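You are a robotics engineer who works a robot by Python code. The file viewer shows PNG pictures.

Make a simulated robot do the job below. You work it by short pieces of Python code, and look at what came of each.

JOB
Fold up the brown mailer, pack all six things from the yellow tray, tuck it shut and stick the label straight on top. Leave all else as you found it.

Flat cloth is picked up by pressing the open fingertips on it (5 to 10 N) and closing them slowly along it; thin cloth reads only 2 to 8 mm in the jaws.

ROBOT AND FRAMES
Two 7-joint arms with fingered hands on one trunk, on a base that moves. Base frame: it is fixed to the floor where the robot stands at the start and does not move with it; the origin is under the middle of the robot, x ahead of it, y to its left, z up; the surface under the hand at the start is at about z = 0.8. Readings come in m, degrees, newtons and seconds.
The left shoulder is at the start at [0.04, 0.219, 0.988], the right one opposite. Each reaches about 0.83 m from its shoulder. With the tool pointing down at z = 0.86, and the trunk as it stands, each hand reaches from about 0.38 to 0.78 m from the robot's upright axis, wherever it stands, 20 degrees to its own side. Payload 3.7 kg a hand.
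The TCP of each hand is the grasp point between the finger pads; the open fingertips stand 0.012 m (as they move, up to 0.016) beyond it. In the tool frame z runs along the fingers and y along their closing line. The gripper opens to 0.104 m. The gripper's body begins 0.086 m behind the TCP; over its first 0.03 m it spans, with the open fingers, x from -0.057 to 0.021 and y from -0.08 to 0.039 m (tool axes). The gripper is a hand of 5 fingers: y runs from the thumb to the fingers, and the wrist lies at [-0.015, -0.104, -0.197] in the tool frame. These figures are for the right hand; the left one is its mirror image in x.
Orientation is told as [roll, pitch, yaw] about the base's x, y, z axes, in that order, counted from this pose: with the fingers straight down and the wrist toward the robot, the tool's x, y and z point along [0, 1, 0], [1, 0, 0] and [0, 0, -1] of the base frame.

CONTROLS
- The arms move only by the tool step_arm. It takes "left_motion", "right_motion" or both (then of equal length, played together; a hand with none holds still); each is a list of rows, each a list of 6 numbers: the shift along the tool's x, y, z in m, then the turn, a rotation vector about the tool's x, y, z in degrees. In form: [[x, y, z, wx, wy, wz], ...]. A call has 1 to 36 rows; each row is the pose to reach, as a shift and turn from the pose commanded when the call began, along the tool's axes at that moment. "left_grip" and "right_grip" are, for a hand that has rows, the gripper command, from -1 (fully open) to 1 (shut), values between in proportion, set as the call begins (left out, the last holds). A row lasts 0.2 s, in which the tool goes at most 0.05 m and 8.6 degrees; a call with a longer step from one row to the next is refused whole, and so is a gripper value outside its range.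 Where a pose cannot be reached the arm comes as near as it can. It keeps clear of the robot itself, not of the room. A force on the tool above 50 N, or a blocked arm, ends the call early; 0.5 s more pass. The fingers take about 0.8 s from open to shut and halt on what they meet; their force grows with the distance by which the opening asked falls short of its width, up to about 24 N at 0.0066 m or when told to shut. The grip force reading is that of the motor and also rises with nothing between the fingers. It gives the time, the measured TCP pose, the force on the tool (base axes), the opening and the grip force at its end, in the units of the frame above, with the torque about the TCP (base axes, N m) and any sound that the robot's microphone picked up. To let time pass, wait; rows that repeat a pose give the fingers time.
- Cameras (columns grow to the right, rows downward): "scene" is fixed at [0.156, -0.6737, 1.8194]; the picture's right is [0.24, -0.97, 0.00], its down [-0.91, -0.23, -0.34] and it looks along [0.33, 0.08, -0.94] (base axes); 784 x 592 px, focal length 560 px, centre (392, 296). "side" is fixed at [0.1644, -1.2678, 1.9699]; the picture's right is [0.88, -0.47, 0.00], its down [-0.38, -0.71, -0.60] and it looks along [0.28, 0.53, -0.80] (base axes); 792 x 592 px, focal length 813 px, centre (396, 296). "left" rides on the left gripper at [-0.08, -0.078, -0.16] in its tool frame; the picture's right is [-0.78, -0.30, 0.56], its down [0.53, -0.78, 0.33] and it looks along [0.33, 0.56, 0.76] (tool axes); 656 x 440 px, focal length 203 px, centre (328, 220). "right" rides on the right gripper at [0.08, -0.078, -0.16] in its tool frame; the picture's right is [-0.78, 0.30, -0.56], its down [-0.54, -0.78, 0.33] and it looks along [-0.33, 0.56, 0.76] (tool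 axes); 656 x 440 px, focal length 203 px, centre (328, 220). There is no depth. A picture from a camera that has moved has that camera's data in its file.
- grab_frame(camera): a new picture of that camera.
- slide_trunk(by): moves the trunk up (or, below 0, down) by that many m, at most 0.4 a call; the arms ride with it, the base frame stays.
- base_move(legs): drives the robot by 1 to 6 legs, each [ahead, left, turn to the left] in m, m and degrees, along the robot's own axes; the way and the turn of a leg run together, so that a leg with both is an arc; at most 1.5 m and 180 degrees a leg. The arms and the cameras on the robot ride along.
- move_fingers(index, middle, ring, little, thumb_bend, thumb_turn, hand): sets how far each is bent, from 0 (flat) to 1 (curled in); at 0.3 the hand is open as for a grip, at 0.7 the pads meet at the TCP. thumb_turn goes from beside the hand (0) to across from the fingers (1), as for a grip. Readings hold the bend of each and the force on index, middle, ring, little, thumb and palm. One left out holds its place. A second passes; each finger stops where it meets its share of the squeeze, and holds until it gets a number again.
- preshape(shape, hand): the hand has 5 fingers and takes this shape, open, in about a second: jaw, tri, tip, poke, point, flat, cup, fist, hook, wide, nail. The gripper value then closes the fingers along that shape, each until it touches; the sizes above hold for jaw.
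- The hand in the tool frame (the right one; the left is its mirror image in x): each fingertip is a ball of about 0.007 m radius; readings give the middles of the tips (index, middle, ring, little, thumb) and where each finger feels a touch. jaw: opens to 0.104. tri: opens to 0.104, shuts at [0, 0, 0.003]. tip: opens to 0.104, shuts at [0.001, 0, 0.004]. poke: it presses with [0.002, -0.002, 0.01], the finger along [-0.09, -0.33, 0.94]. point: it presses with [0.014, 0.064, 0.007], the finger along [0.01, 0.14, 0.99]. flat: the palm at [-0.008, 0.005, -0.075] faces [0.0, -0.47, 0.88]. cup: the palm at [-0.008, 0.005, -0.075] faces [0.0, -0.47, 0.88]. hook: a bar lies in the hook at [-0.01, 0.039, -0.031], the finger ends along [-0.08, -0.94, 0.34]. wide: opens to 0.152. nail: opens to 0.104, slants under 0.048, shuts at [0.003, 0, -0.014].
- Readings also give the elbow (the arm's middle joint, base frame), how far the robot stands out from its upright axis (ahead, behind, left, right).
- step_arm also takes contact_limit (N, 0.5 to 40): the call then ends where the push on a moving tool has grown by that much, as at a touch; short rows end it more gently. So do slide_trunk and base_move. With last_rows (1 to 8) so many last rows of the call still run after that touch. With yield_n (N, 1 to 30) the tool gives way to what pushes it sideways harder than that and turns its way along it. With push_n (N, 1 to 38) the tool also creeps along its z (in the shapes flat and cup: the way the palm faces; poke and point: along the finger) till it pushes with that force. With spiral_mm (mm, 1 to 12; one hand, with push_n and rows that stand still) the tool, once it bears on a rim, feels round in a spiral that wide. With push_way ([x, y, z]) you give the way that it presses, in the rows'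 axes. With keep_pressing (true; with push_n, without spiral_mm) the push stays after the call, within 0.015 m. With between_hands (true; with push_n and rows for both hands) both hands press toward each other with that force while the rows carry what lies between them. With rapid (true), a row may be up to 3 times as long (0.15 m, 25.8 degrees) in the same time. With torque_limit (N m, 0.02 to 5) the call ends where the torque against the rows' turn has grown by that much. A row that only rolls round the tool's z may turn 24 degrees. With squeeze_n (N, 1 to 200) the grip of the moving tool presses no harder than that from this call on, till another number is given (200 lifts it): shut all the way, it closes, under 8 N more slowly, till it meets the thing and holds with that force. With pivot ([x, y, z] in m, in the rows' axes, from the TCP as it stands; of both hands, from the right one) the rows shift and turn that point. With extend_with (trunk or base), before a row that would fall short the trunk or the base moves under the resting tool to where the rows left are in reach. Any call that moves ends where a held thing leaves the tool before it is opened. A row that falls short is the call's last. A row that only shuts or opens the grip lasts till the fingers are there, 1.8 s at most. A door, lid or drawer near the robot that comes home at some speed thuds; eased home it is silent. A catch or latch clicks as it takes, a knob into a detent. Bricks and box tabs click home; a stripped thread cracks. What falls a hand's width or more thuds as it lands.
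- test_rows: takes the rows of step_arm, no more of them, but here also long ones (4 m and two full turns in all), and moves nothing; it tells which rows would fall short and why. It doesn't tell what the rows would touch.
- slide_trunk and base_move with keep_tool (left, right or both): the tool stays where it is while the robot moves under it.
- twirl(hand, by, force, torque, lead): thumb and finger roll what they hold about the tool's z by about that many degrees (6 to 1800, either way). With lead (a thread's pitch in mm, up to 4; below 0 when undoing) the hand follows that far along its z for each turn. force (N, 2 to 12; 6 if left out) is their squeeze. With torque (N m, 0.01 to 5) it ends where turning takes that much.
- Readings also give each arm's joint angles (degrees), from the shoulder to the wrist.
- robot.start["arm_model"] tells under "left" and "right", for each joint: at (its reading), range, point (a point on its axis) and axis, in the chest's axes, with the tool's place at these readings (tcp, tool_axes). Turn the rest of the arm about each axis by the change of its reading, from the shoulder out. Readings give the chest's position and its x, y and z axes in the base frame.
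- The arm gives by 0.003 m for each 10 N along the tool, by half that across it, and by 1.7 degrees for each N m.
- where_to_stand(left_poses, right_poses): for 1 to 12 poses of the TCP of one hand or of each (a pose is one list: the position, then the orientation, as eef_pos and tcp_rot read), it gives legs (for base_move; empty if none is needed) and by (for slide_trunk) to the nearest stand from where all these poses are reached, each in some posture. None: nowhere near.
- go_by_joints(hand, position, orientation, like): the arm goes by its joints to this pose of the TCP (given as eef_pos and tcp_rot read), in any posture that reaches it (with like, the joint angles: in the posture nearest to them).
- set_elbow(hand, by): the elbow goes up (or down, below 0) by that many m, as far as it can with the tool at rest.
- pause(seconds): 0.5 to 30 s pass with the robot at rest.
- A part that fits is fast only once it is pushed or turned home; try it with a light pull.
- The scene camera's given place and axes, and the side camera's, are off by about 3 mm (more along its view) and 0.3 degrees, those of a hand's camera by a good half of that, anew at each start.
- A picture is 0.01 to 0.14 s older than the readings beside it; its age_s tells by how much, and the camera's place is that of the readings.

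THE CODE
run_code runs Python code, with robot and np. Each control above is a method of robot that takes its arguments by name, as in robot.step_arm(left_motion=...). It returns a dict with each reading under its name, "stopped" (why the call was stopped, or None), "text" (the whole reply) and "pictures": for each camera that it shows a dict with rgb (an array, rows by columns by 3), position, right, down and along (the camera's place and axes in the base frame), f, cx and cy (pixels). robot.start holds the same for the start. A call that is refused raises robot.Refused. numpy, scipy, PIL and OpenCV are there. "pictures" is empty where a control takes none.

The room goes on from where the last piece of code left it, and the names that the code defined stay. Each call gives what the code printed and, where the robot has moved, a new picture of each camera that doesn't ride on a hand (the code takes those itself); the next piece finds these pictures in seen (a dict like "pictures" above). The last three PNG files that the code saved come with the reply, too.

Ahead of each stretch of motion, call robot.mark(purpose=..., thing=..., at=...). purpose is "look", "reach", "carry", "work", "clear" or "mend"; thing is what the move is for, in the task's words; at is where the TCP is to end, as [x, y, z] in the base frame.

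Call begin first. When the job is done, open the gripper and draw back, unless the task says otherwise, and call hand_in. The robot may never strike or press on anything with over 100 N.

Request:
begin()

```text
The code runs in /workdir/runs/start0.
time_s: 0.0
left_eef_pos: [0.5182, -0.0365, 0.9771]
left_tcp_rot: [0.0, 0.0, 0.0]
left_ft_force: [-0.9, -0.1, -0.5]
left_ft_torque: [-0.04, 0.02, -0.01]
left_width: 0.1036
left_gripper_force: 0.1
left_shape: jaw
left_bend: [0.3, 0.3, 0.3, 0.3, 0.3, 0.97]
left_finger forces: [0.0, 0.0, 0.0, 0.0, 0.1, 0.0]
left_fingertips: [[-0.0066, 0.0579, 0.0026], [0.0108, 0.0583, 0.0046], [0.0288, 0.0603, 0.0002], [0.0434, 0.0573, -0.0194], [-0.0007, -0.0595, 0.0022]]
left_joint angles: [108.7, 9.6, -79.3, 84.0, -108.8, 95.2, -108.2]
left_elbow: [0.3386, 0.2526, 1.0927]
right_eef_pos: [0.3372, -0.4694, 0.9491]
right_tcp_rot: [0.0, 0.0, 0.0]
right_ft_force: [0.4, 0.3, -1.0]
right_ft_torque: [0.04, -0.02, -0.02]
right_width: 0.1035
right_gripper_force: 0.1
right_shape: jaw
right_bend: [0.3, 0.3, 0.3, 0.3, 0.3, 0.97]
right_finger forces: [0.0, 0.1, 0.1, 0.0, 0.1, 0.0]
right_fingertips: [[0.0058, 0.0578, 0.0028], [-0.0109, 0.0593, 0.0037], [-0.0274, 0.0587, 0.0], [-0.0429, 0.0577, -0.0191], [0.0002, -0.0589, 0.0012]]
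right_joint angles: [44.1, 122.5, -32.2, 114.8, 113.7, -57.8, 6.4]
right_elbow: [-0.0597, -0.4912, 1.1166]
trunk travel left (down, up): [-0.225, 0.246]
robot x, y, heading: [-0.0, -0.002, -0.3]
stands out: [0.594, 0.428, 0.315, 0.562]
chest position: [-0.0002, -0.0021, 0.9866]
chest axes: [[1.0, 0.0, -0.0004], [0.0, 1.0, 0.0021], [0.0004, -0.0021, 1.0]]
at 0 s; pictures: scene, side
```

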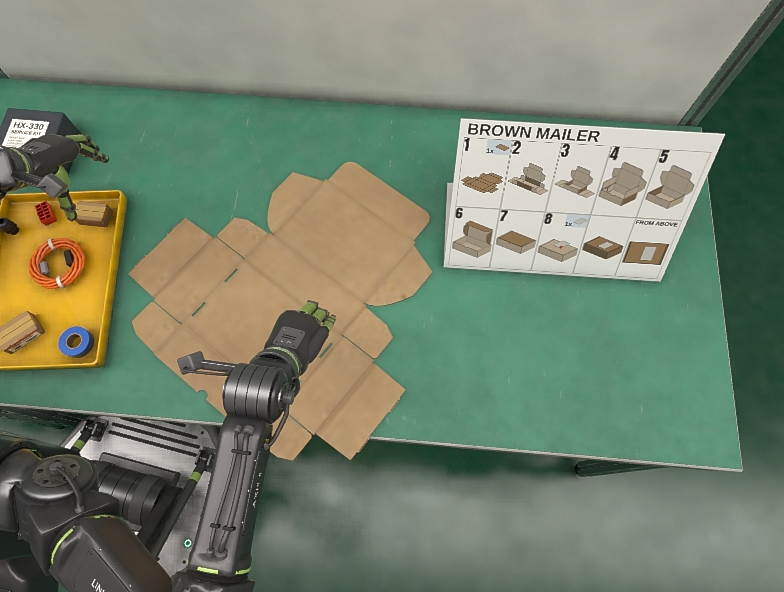

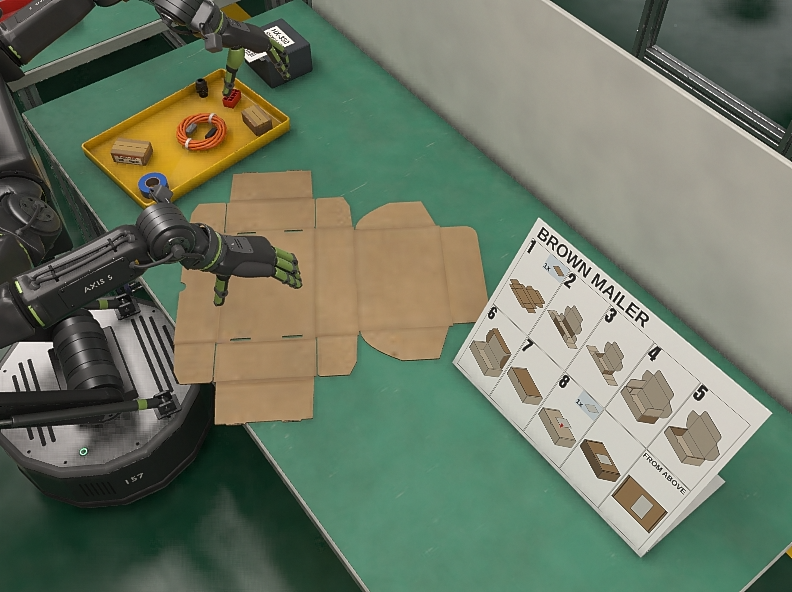

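```python
from PIL import Image
import cv2, json
print(robot.start.keys())
P=robot.start['pictures']
for k,v in P.items():
    print(k,{a:b for a,b in v.items() if a!='rgb'})
def crop(pic,box,s,name):
    im=Image.fromarray(pic['rgb'] if isinstance(pic,dict) else pic).crop(box)
    im=im.resize((int(im.width*s),int(im.height*s)),Image.LANCZOS); im.save(name); return im
crop(P['scene'],(435,110,735,290),5,'a.png')
crop(P['side'],(445,210,785,565),3.5,'b.png')
crop(P['side'],(60,0,340,230),5,'c.png')
print(json.dumps(robot.start['arm_model'],default=str))
```

```text
dict_keys(['stopped', 'text', 'time_s', 'left_eef_pos', 'left_tcp_rot', 'left_ft_force', 'left_ft_torque', 'left_width', 'left_gripper_force', 'left_shape', 'left_bend', 'left_finger forces', 'left_fingertips', 'left_joint angles', 'left_elbow', 'right_eef_pos', 'right_tcp_rot', 'right_ft_force', 'right_ft_torque', 'right_width', 'right_gripper_force', 'right_shape', 'right_bend', 'right_finger forces', 'right_fingertips', 'right_joint angles', 'right_elbow', 'trunk travel left (down, up)', 'robot x, y, heading', 'stands out', 'chest position', 'chest axes', 'pictures', 'arm_model'])
scene {'position': array([ 0.156 , -0.6737,  1.8194]), 'right': array([ 0.2437, -0.9698,  0.    ]), 'down': array([-0.9116, -0.2291, -0.3413]), 'along': array([ 0.331 ,  0.0832, -0.94  ]), 'f': 559.9, 'cx': 392.0, 'cy': 296.0, 'age_s': 0.049}
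right {'position': array([ 0.258 , -0.3882,  1.1107]), 'right': array([ 0.2986, -0.7748,  0.5572]), 'down': array([-0.776 , -0.537 , -0.3308]), 'along': array([ 0.5555, -0.3336, -0.7616]), 'f': 202.8, 'cx': 328.0, 'cy': 220.0, 'age_s': 0.039}
left {'position': array([ 0.4401, -0.1147,  1.1377]), 'right': array([-0.2965, -0.7765, -0.5561]), 'down': array([-0.7773,  0.5345, -0.3318]), 'along': array([ 0.5549,  0.3339, -0.762 ]), 'f': 202.8, 'cx': 328.0, 'cy': 220.0, 'age_s': 0.034}
side {'position': array([ 0.1644, -1.2678,  1.9699]), 'right': array([ 0.883 , -0.4694,  0.    ]), 'down': array([-0.3751, -0.7054, -0.6014]), 'along': array([ 0.2823,  0.531 , -0.7989]), 'f': 813.3, 'cx': 396.0, 'cy': 296.0, 'age_s': 0.044}
{"left": {"at": [108.71, 9.61, -79.26, 83.96, -108.78, 95.24, -108.18], "range": [[-66.0, 170.0], [-23.0, 147.0], [-147.0, 147.0], [2.0, 144.0], [-164.0, 164.0], [-115.0, 115.0], [-172.0, 172.0]], "point": [[0.0396, 0.1527, 0.0003], [0.0396, 0.2212, 0.0001], [0.1285, 0.2372, 0.0302], [0.3377, 0.255, 0.1051], [0.3742, 0.1718, 0.1356], [0.4127, -0.0164, 0.188], [0.4458, -0.0165, 0.144]], "axis": [[0.0, -1.0, 0.0021], [-0.3212, 0.002, 0.947], [-0.9337, -0.1676, -0.3163], [0.345, -0.1856, -0.9201], [-0.1932, 0.9452, -0.2631], [0.7585, 0.314, 0.571], [-0.6021, 0.0026, 0.7984]], "slides": [false, false, false, false, false, false, false], "tcp": [0.5172, -0.032, -0.0092], "tool_axes": [[-0.0001, 1.0, -0.0033], [1.0, 0.0001, 0.0004], [0.0004, -0.0033, -1.0]]}, "right": {"at": [44.14, 122.48, -32.2, 114.85, 113.68, -57.79, 6.41], "range": [[-66.0, 170.0], [-23.0, 147.0], [-147.0, 147.0], [2.0, 144.0], [-164.0, 164.0], [-115.0, 115.0], [-172.0, 172.0]], "point": [[0.0396, -0.1485, 0.0009], [0.0396, -0.2171, 0.0011], [0.004, -0.2973, 0.0379], [-0.0606, -0.4901, 0.1292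], [0.0333, -0.4989, 0.146], [0.2308, -0.48, 0.162], [0.264, -0.4801, 0.118]], "axis": [[0.0, -1.0, 0.0021], [-0.7173, -0.0015, -0.6967], [-0.3741, -0.8428, 0.387], [-0.1151, 0.4562, 0.8824], [0.9922, 0.095, 0.0803], [0.0895, -0.9935, 0.0702], [0.602, -0.0022, -0.7985]], "slides": [false, false, false, false, false, false, false], "tcp": [0.3353, -0.4655, -0.0353], "tool_axes": [[-0.0004, 1.0, -0.003], [1.0, 0.0004, 0.0002], [0.0002, -0.003, -1.0]]}}
at 0 s; pictures: a.png, b.png, c.png
```

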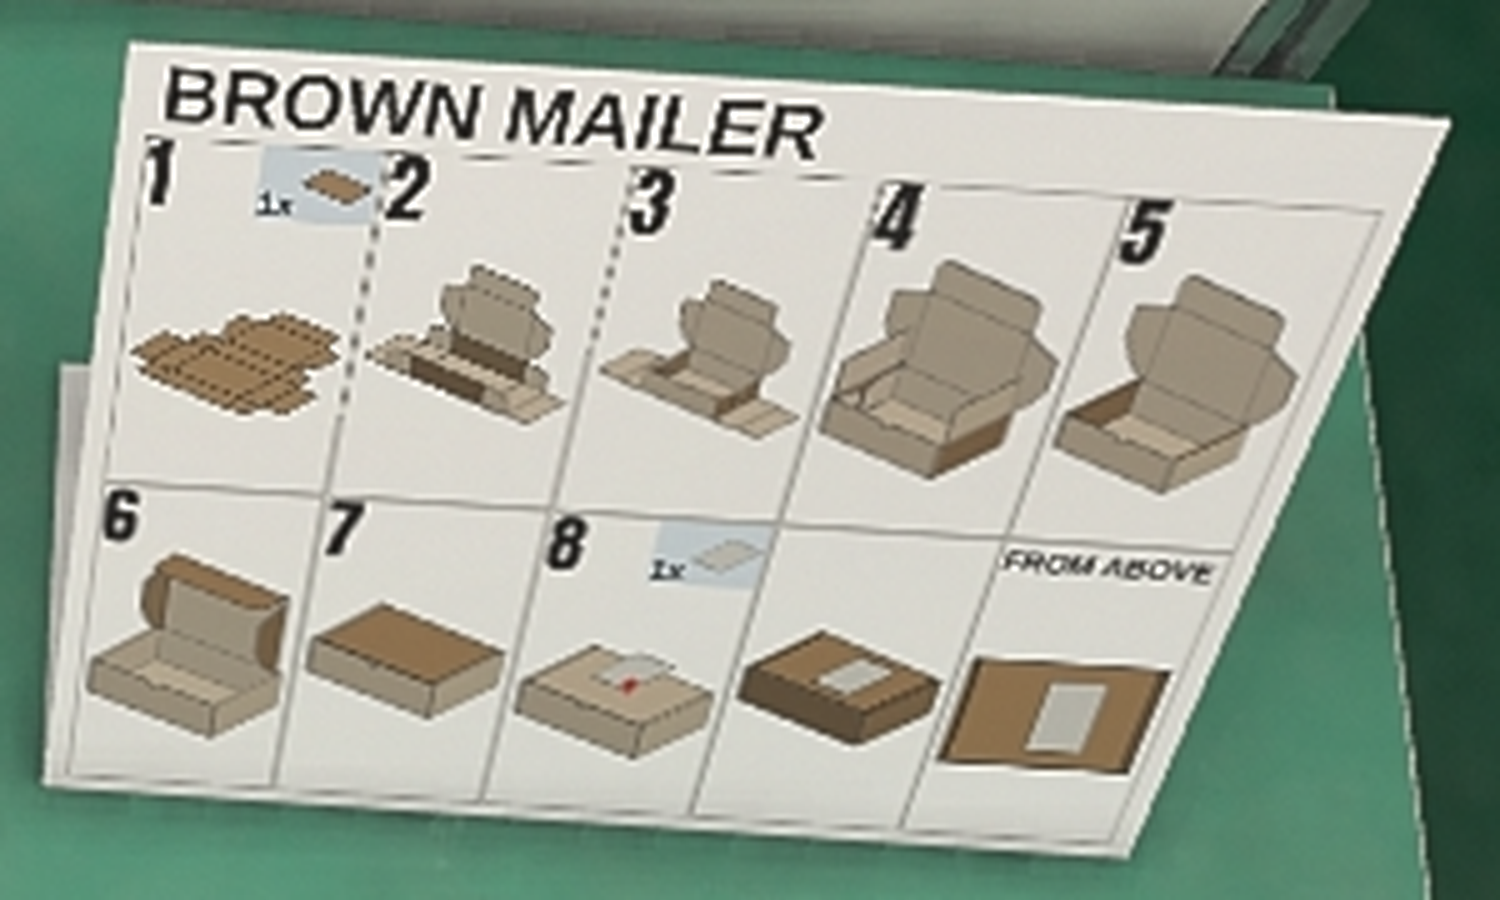

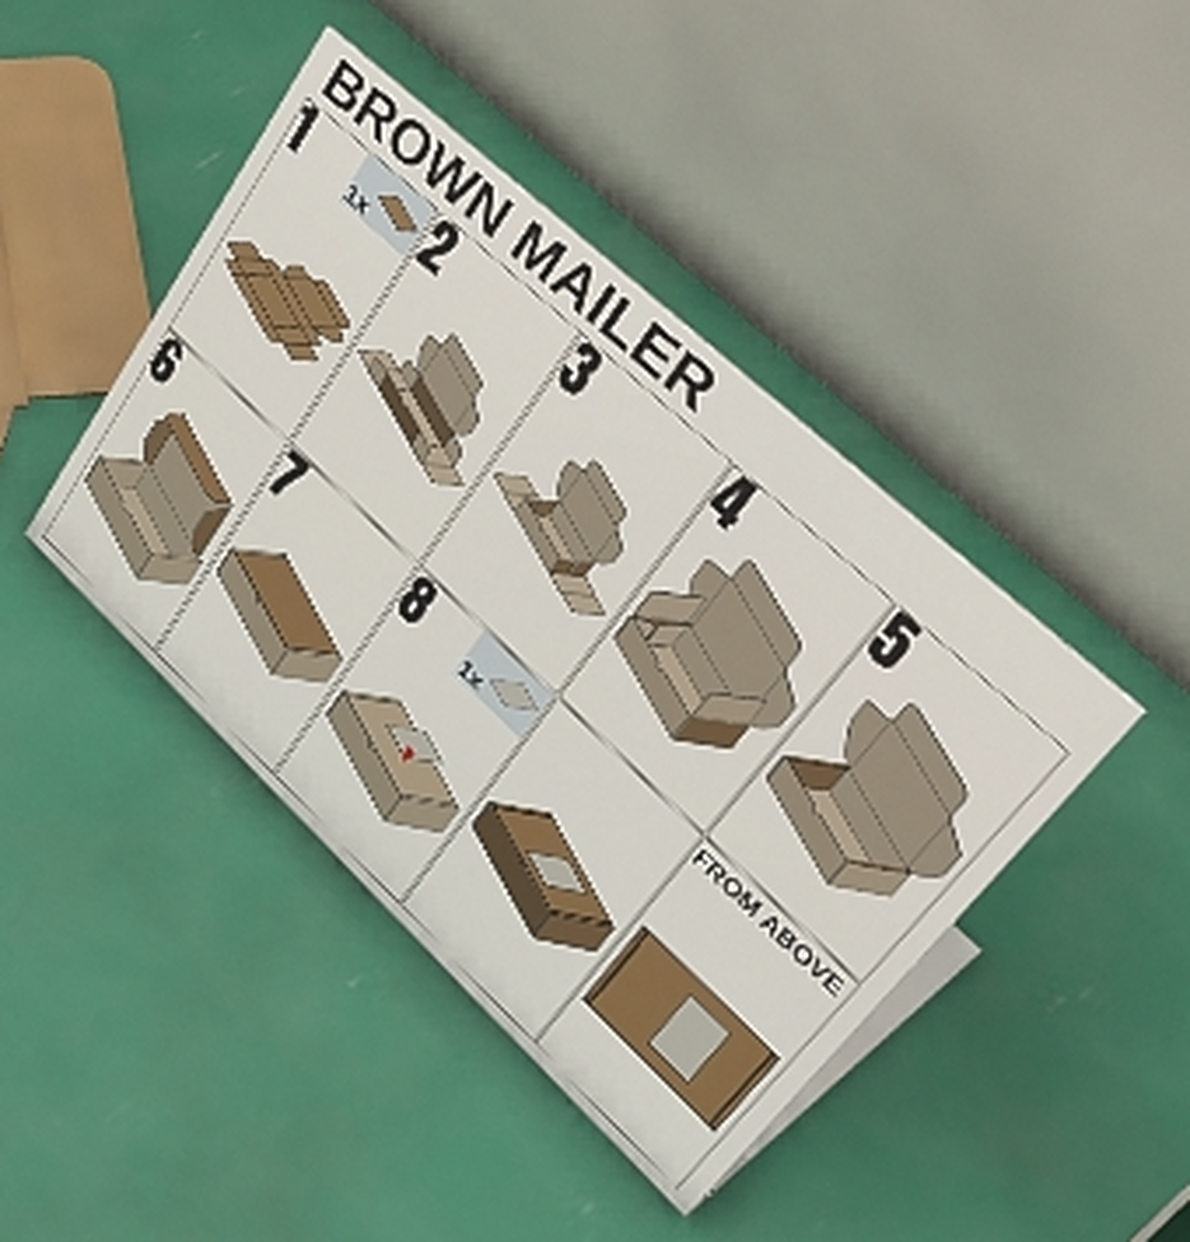

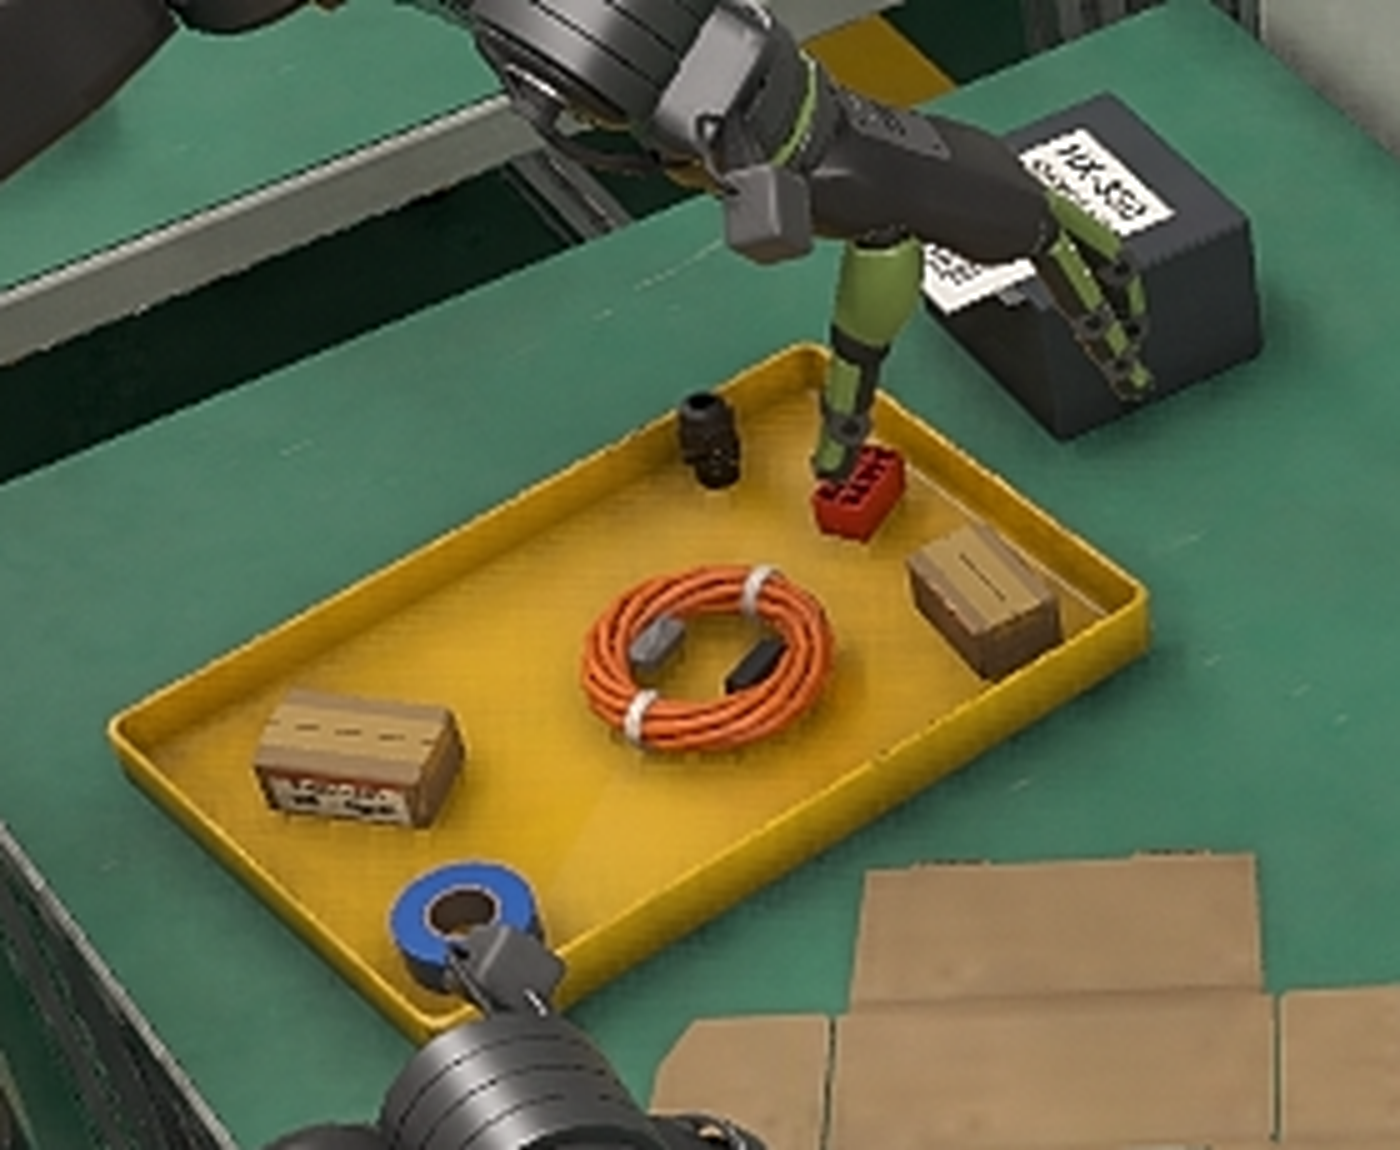

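```python
def proj(pic,p):
    p=np.asarray(p,float); d=p-pic['position']
    z=d@pic['along']
    return np.stack([pic['cx']+pic['f']*(d@pic['right'])/z, pic['cy']+pic['f']*(d@pic['down'])/z],-1)
def ray(pic,u,v):
    d=pic['along']+pic['right']*(u-pic['cx'])/pic['f']+pic['down']*(v-pic['cy'])/pic['f']
    return d/np.linalg.norm(d)
def hit(pic,u,v,z):
    d=ray(pic,u,v); t=(z-pic['position'][2])/d[2]; return pic['position']+t*d
def tri(*obs):
    A=np.zeros((3,3));b=np.zeros(3)
    for pic,u,v in obs:
        d=ray(pic,u,v); M=np.eye(3)-np.outer(d,d); A+=M; b+=M@pic['position']
    p=np.linalg.solve(A,b)
    return p,[np.round(proj(pic,p)-[u,v],1) for pic,u,v in obs]
crop(P['left'],(0,0,656,440),2,'a.png')
crop(P['right'],(0,0,656,440),2,'b.png')
crop(P['scene'],(0,90,160,380),5,'c.png')
for a,b in [((185,218),(311,171)),((129,273),(233,174)),((405,390),(313,419)),((352,459),(215,424)),((431,271),(439,358)),((293,172),(420,202))]:
    print(tri((P['scene'],*a),(P['side'],*b)))
```

```text
(array([ 0.57075701, -0.1392491 ,  0.81210621]), [array([0. , 0.2]), array([ 0.2, -0.2])])
(array([ 0.42755469, -0.08442493,  0.8231552 ]), [array([-0.1,  0.9]), array([ 0.7, -0.5])])
(array([ 0.34171853, -0.65119891,  0.80811744]), [array([-0.1,  0.3]), array([ 0.2, -0.1])])
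(array([ 0.20070226, -0.59102899,  0.81700621]), [array([-0.2,  1. ]), array([ 1. , -0.5])])
(array([ 0.57886019, -0.64563661,  0.8091624 ]), [array([-0.1,  0.8]), array([ 0.7, -0.6])])
(array([ 0.72260345, -0.31977076,  0.81607571]), [array([-0. ,  0.9]), array([ 0.6, -0.7])])
at 0 s; pictures: a.png, b.png, c.png
```

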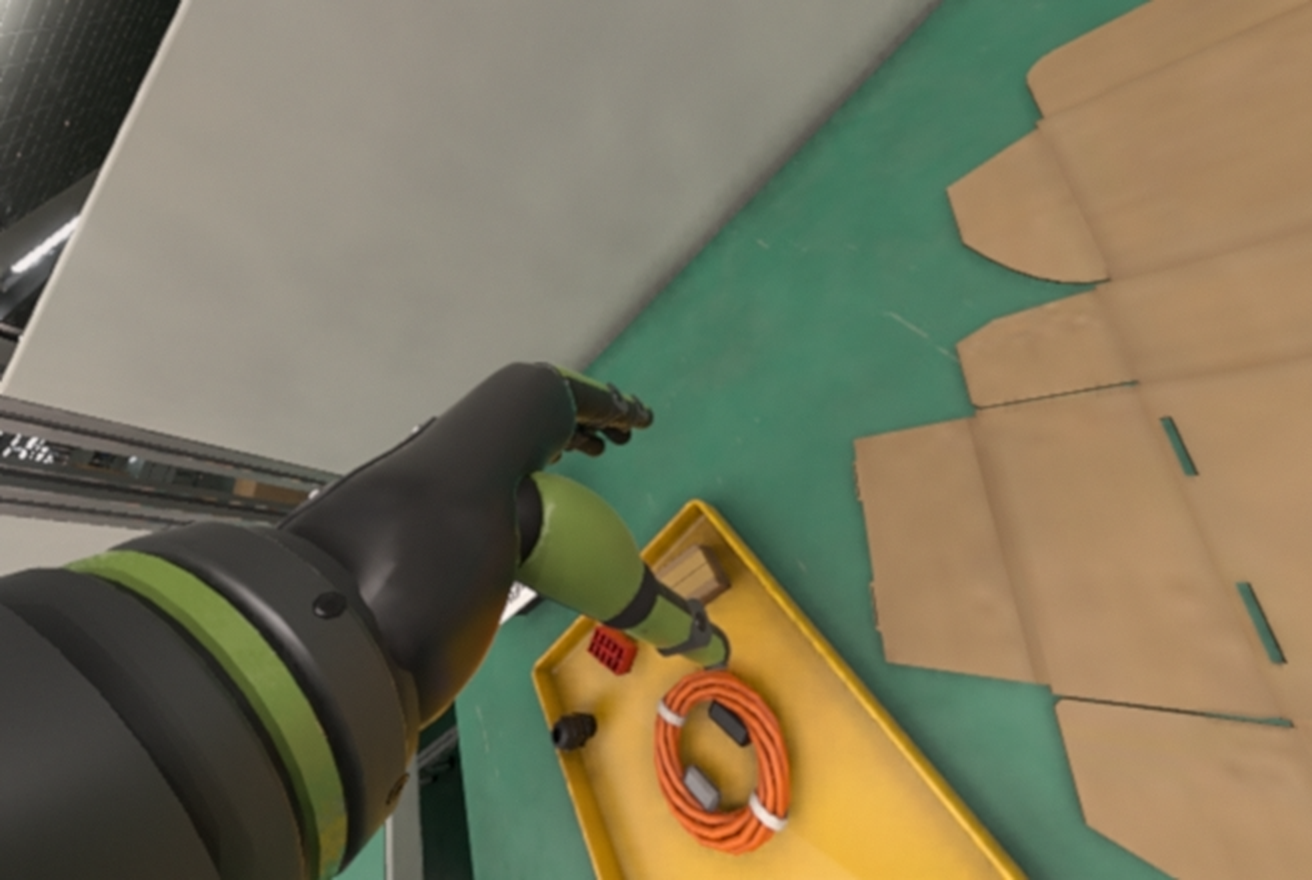

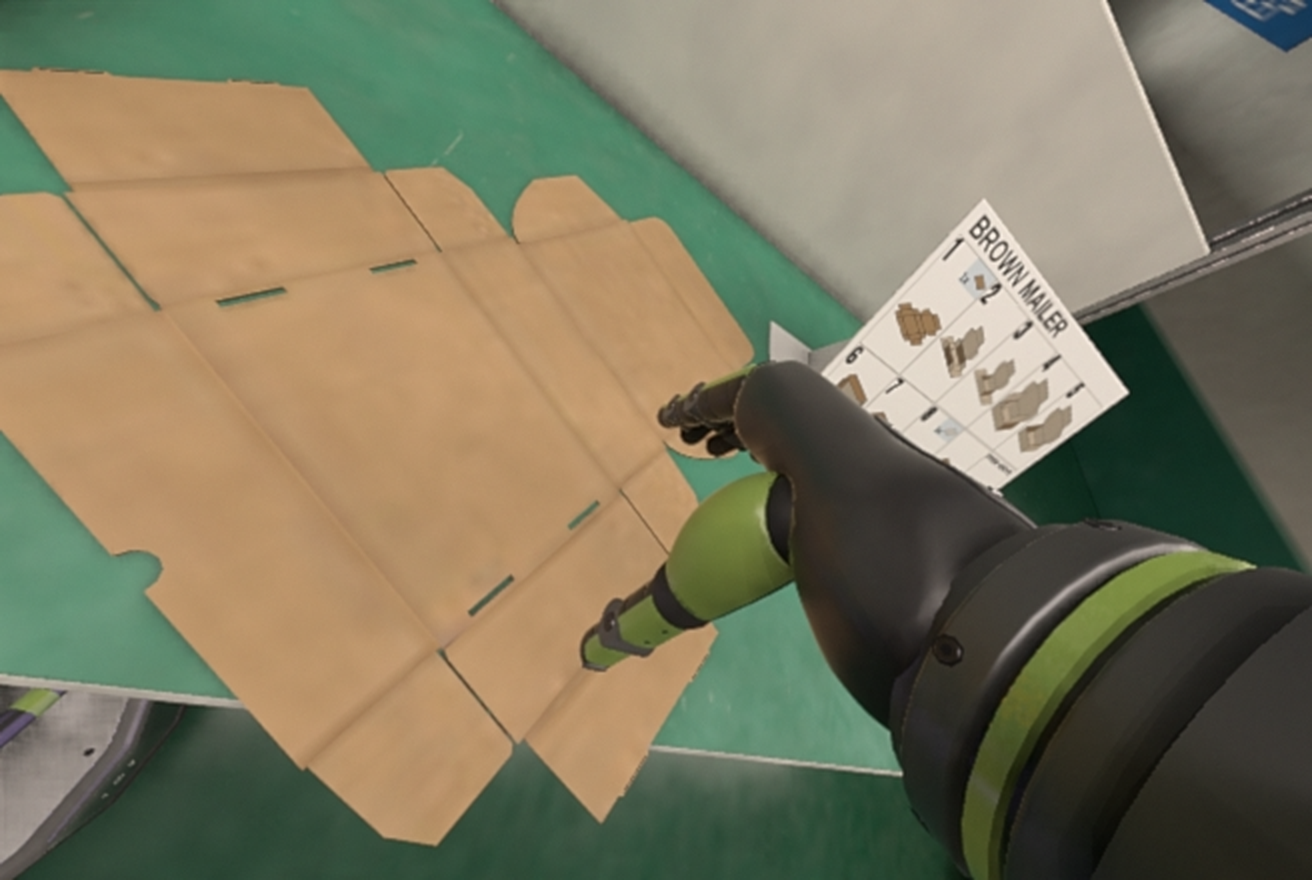

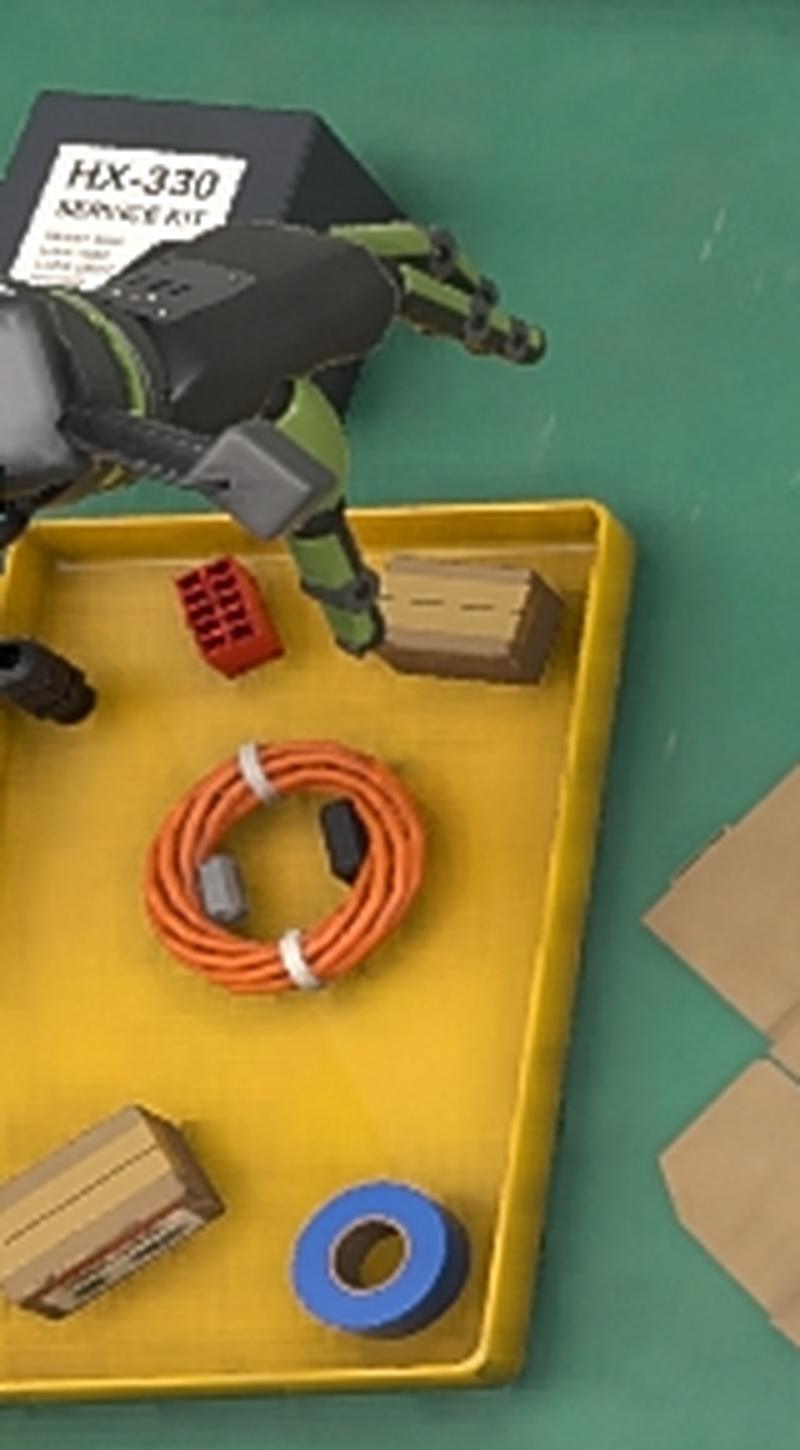

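```python
from PIL import ImageDraw
def ortho(pic,z,xr=(0.1,0.9),yr=(-0.8,0.3),s=1200,O=np.zeros(2),ang=0,grid=0.05):
    # picture: up = +x', left=+y'
    H=int((xr[1]-xr[0])*s);W=int((yr[1]-yr[0])*s)
    xs=xr[1]-(np.arange(H)+.5)/s; ys=yr[1]-(np.arange(W)+.5)/s
    X,Y=np.meshgrid(xs,ys,indexing='ij')
    c,sn=np.cos(np.radians(ang)),np.sin(np.radians(ang))
    pts=np.stack([O[0]+c*X-sn*Y,O[1]+sn*X+c*Y,np.full_like(X,z)],-1)
    uv=proj(pic,pts).astype(np.float32)
    im=cv2.remap(pic['rgb'],uv[...,0]-0.5,uv[...,1]-0.5,cv2.INTER_CUBIC)
    im[((pts-pic['position'])@pic['along'])<0.01]=0
    im=Image.fromarray(im); d=ImageDraw.Draw(im,'RGBA')
    if grid:
        for x in np.arange(np.ceil(xr[0]/grid)*grid,xr[1],grid):
            r=(xr[1]-x)*s; d.line([(0,r),(W,r)],fill=(255,255,255,60)); d.text((2,r),'%.2f'%x,fill=(255,255,0))
        for y in np.arange(np.ceil(yr[0]/grid)*grid,yr[1],grid):
            r=(yr[1]-y)*s; d.line([(r,0),(r,H)],fill=(255,255,255,60)); d.text((r+2,2),'%.2f'%y,fill=(255,255,0))
    return im
ortho(P['scene'],0.803).save('a.png'); ortho(P['side'],0.803).save('b.png'); ortho(P['right'],0.803).save('c.png')
```

```text
at 0 s; pictures: a.png, b.png, c.png
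```

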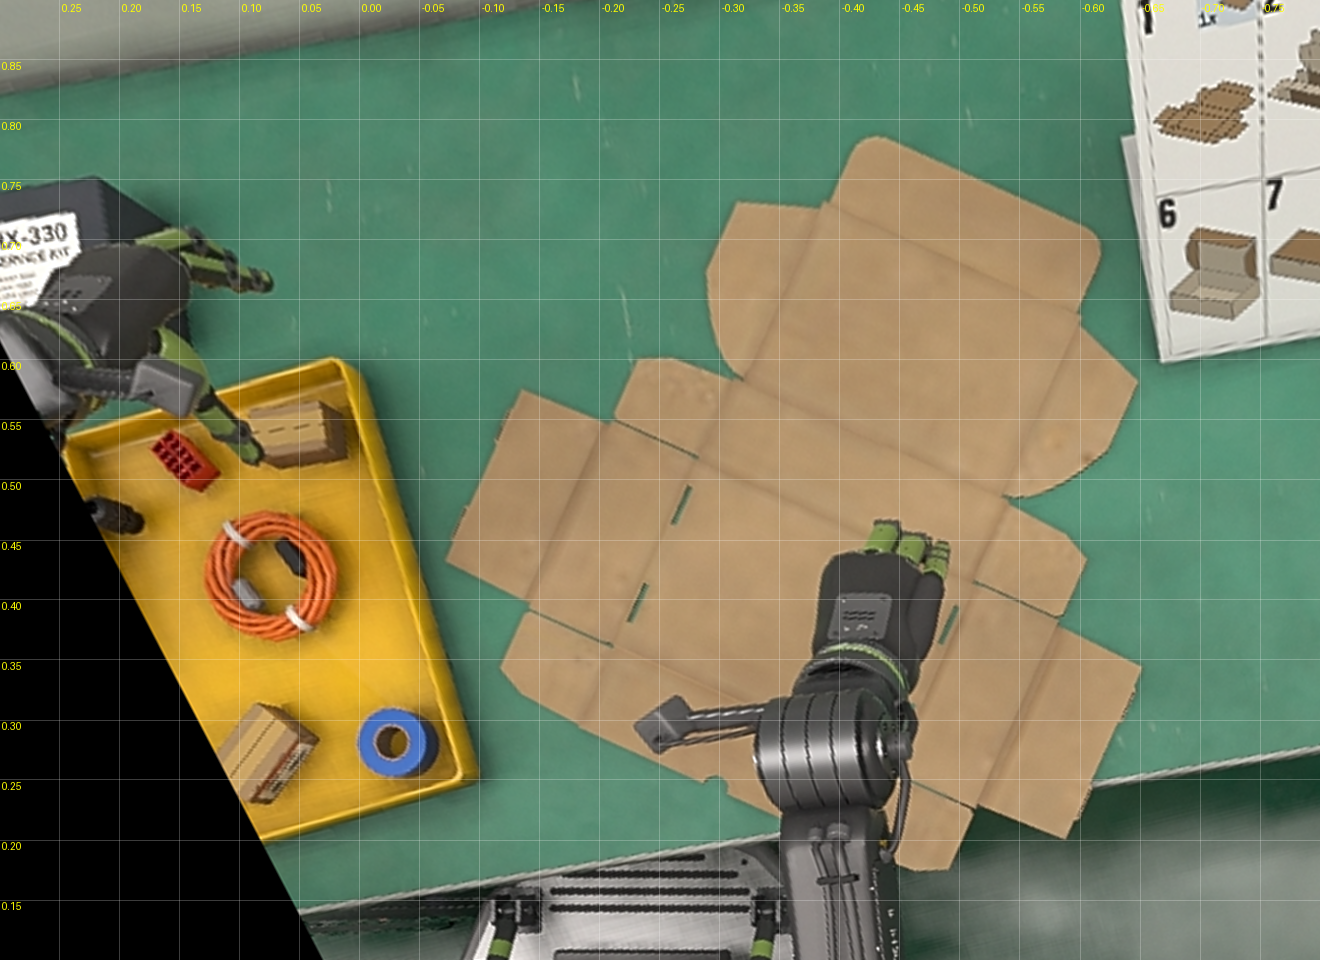

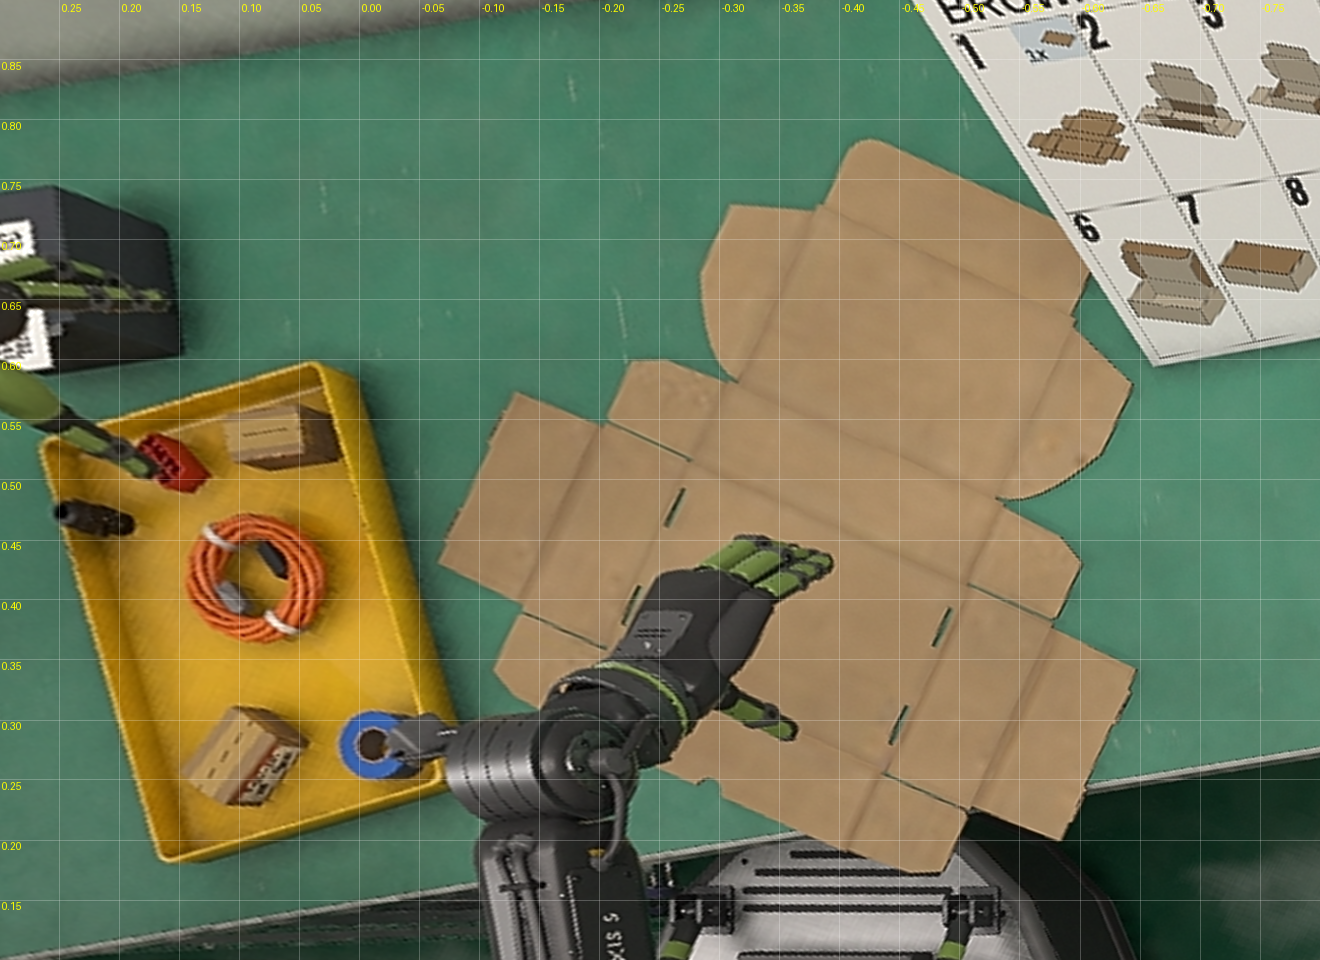

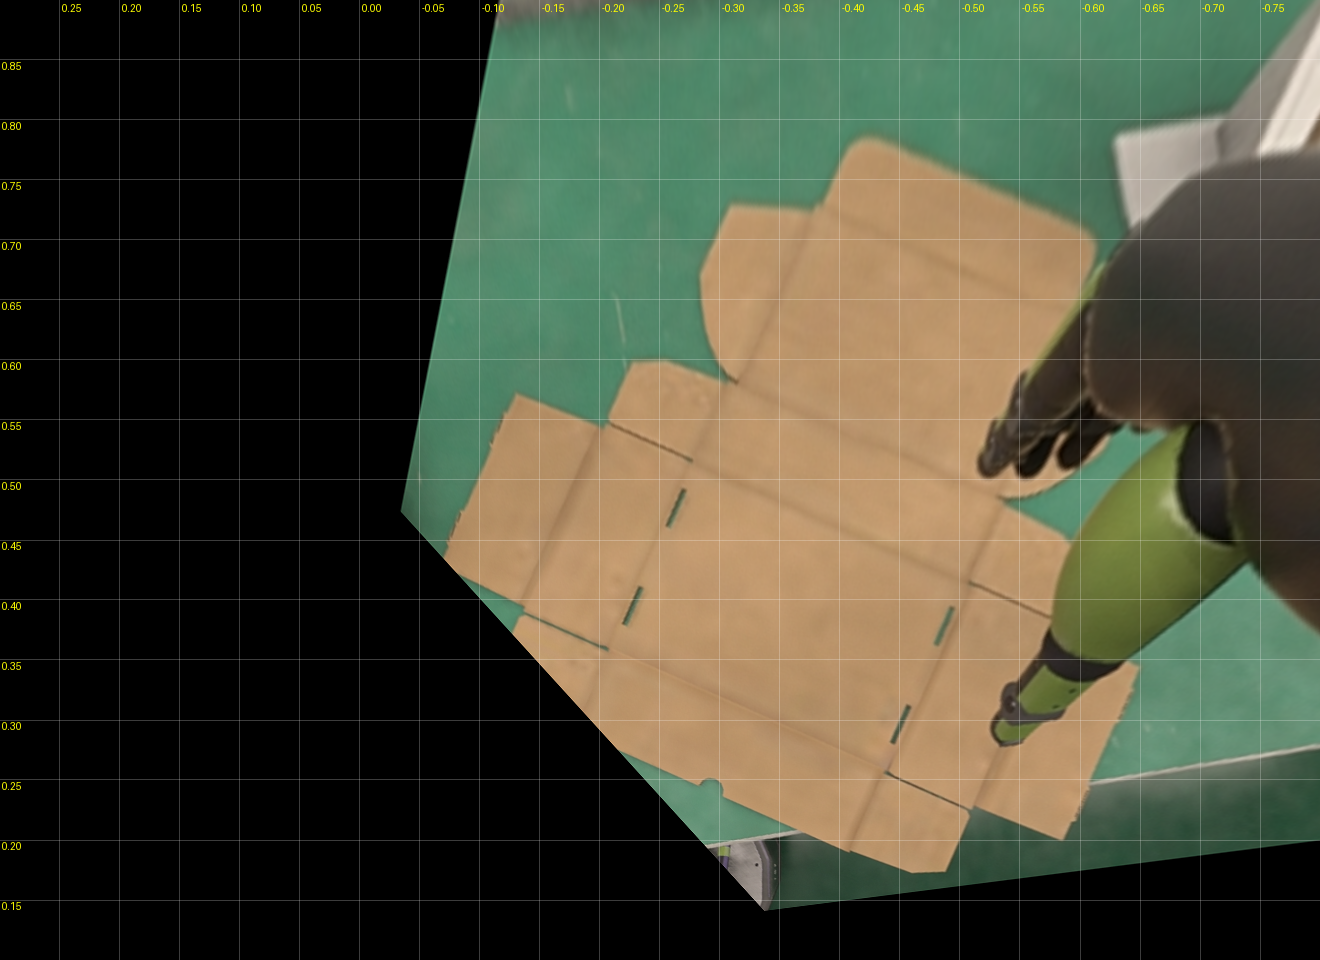

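```python
O0=np.array([0.3865,-0.3585]);A0=-24.2
for n,k in zip('abc',['scene','right','left']):
    ortho(P[k],0.803,(-0.2,0.42),(-0.32,0.32),2000,O0,A0,0.02).save(n+'.png')
```

```text
at 0 s; pictures: a.png, b.png, c.png
```

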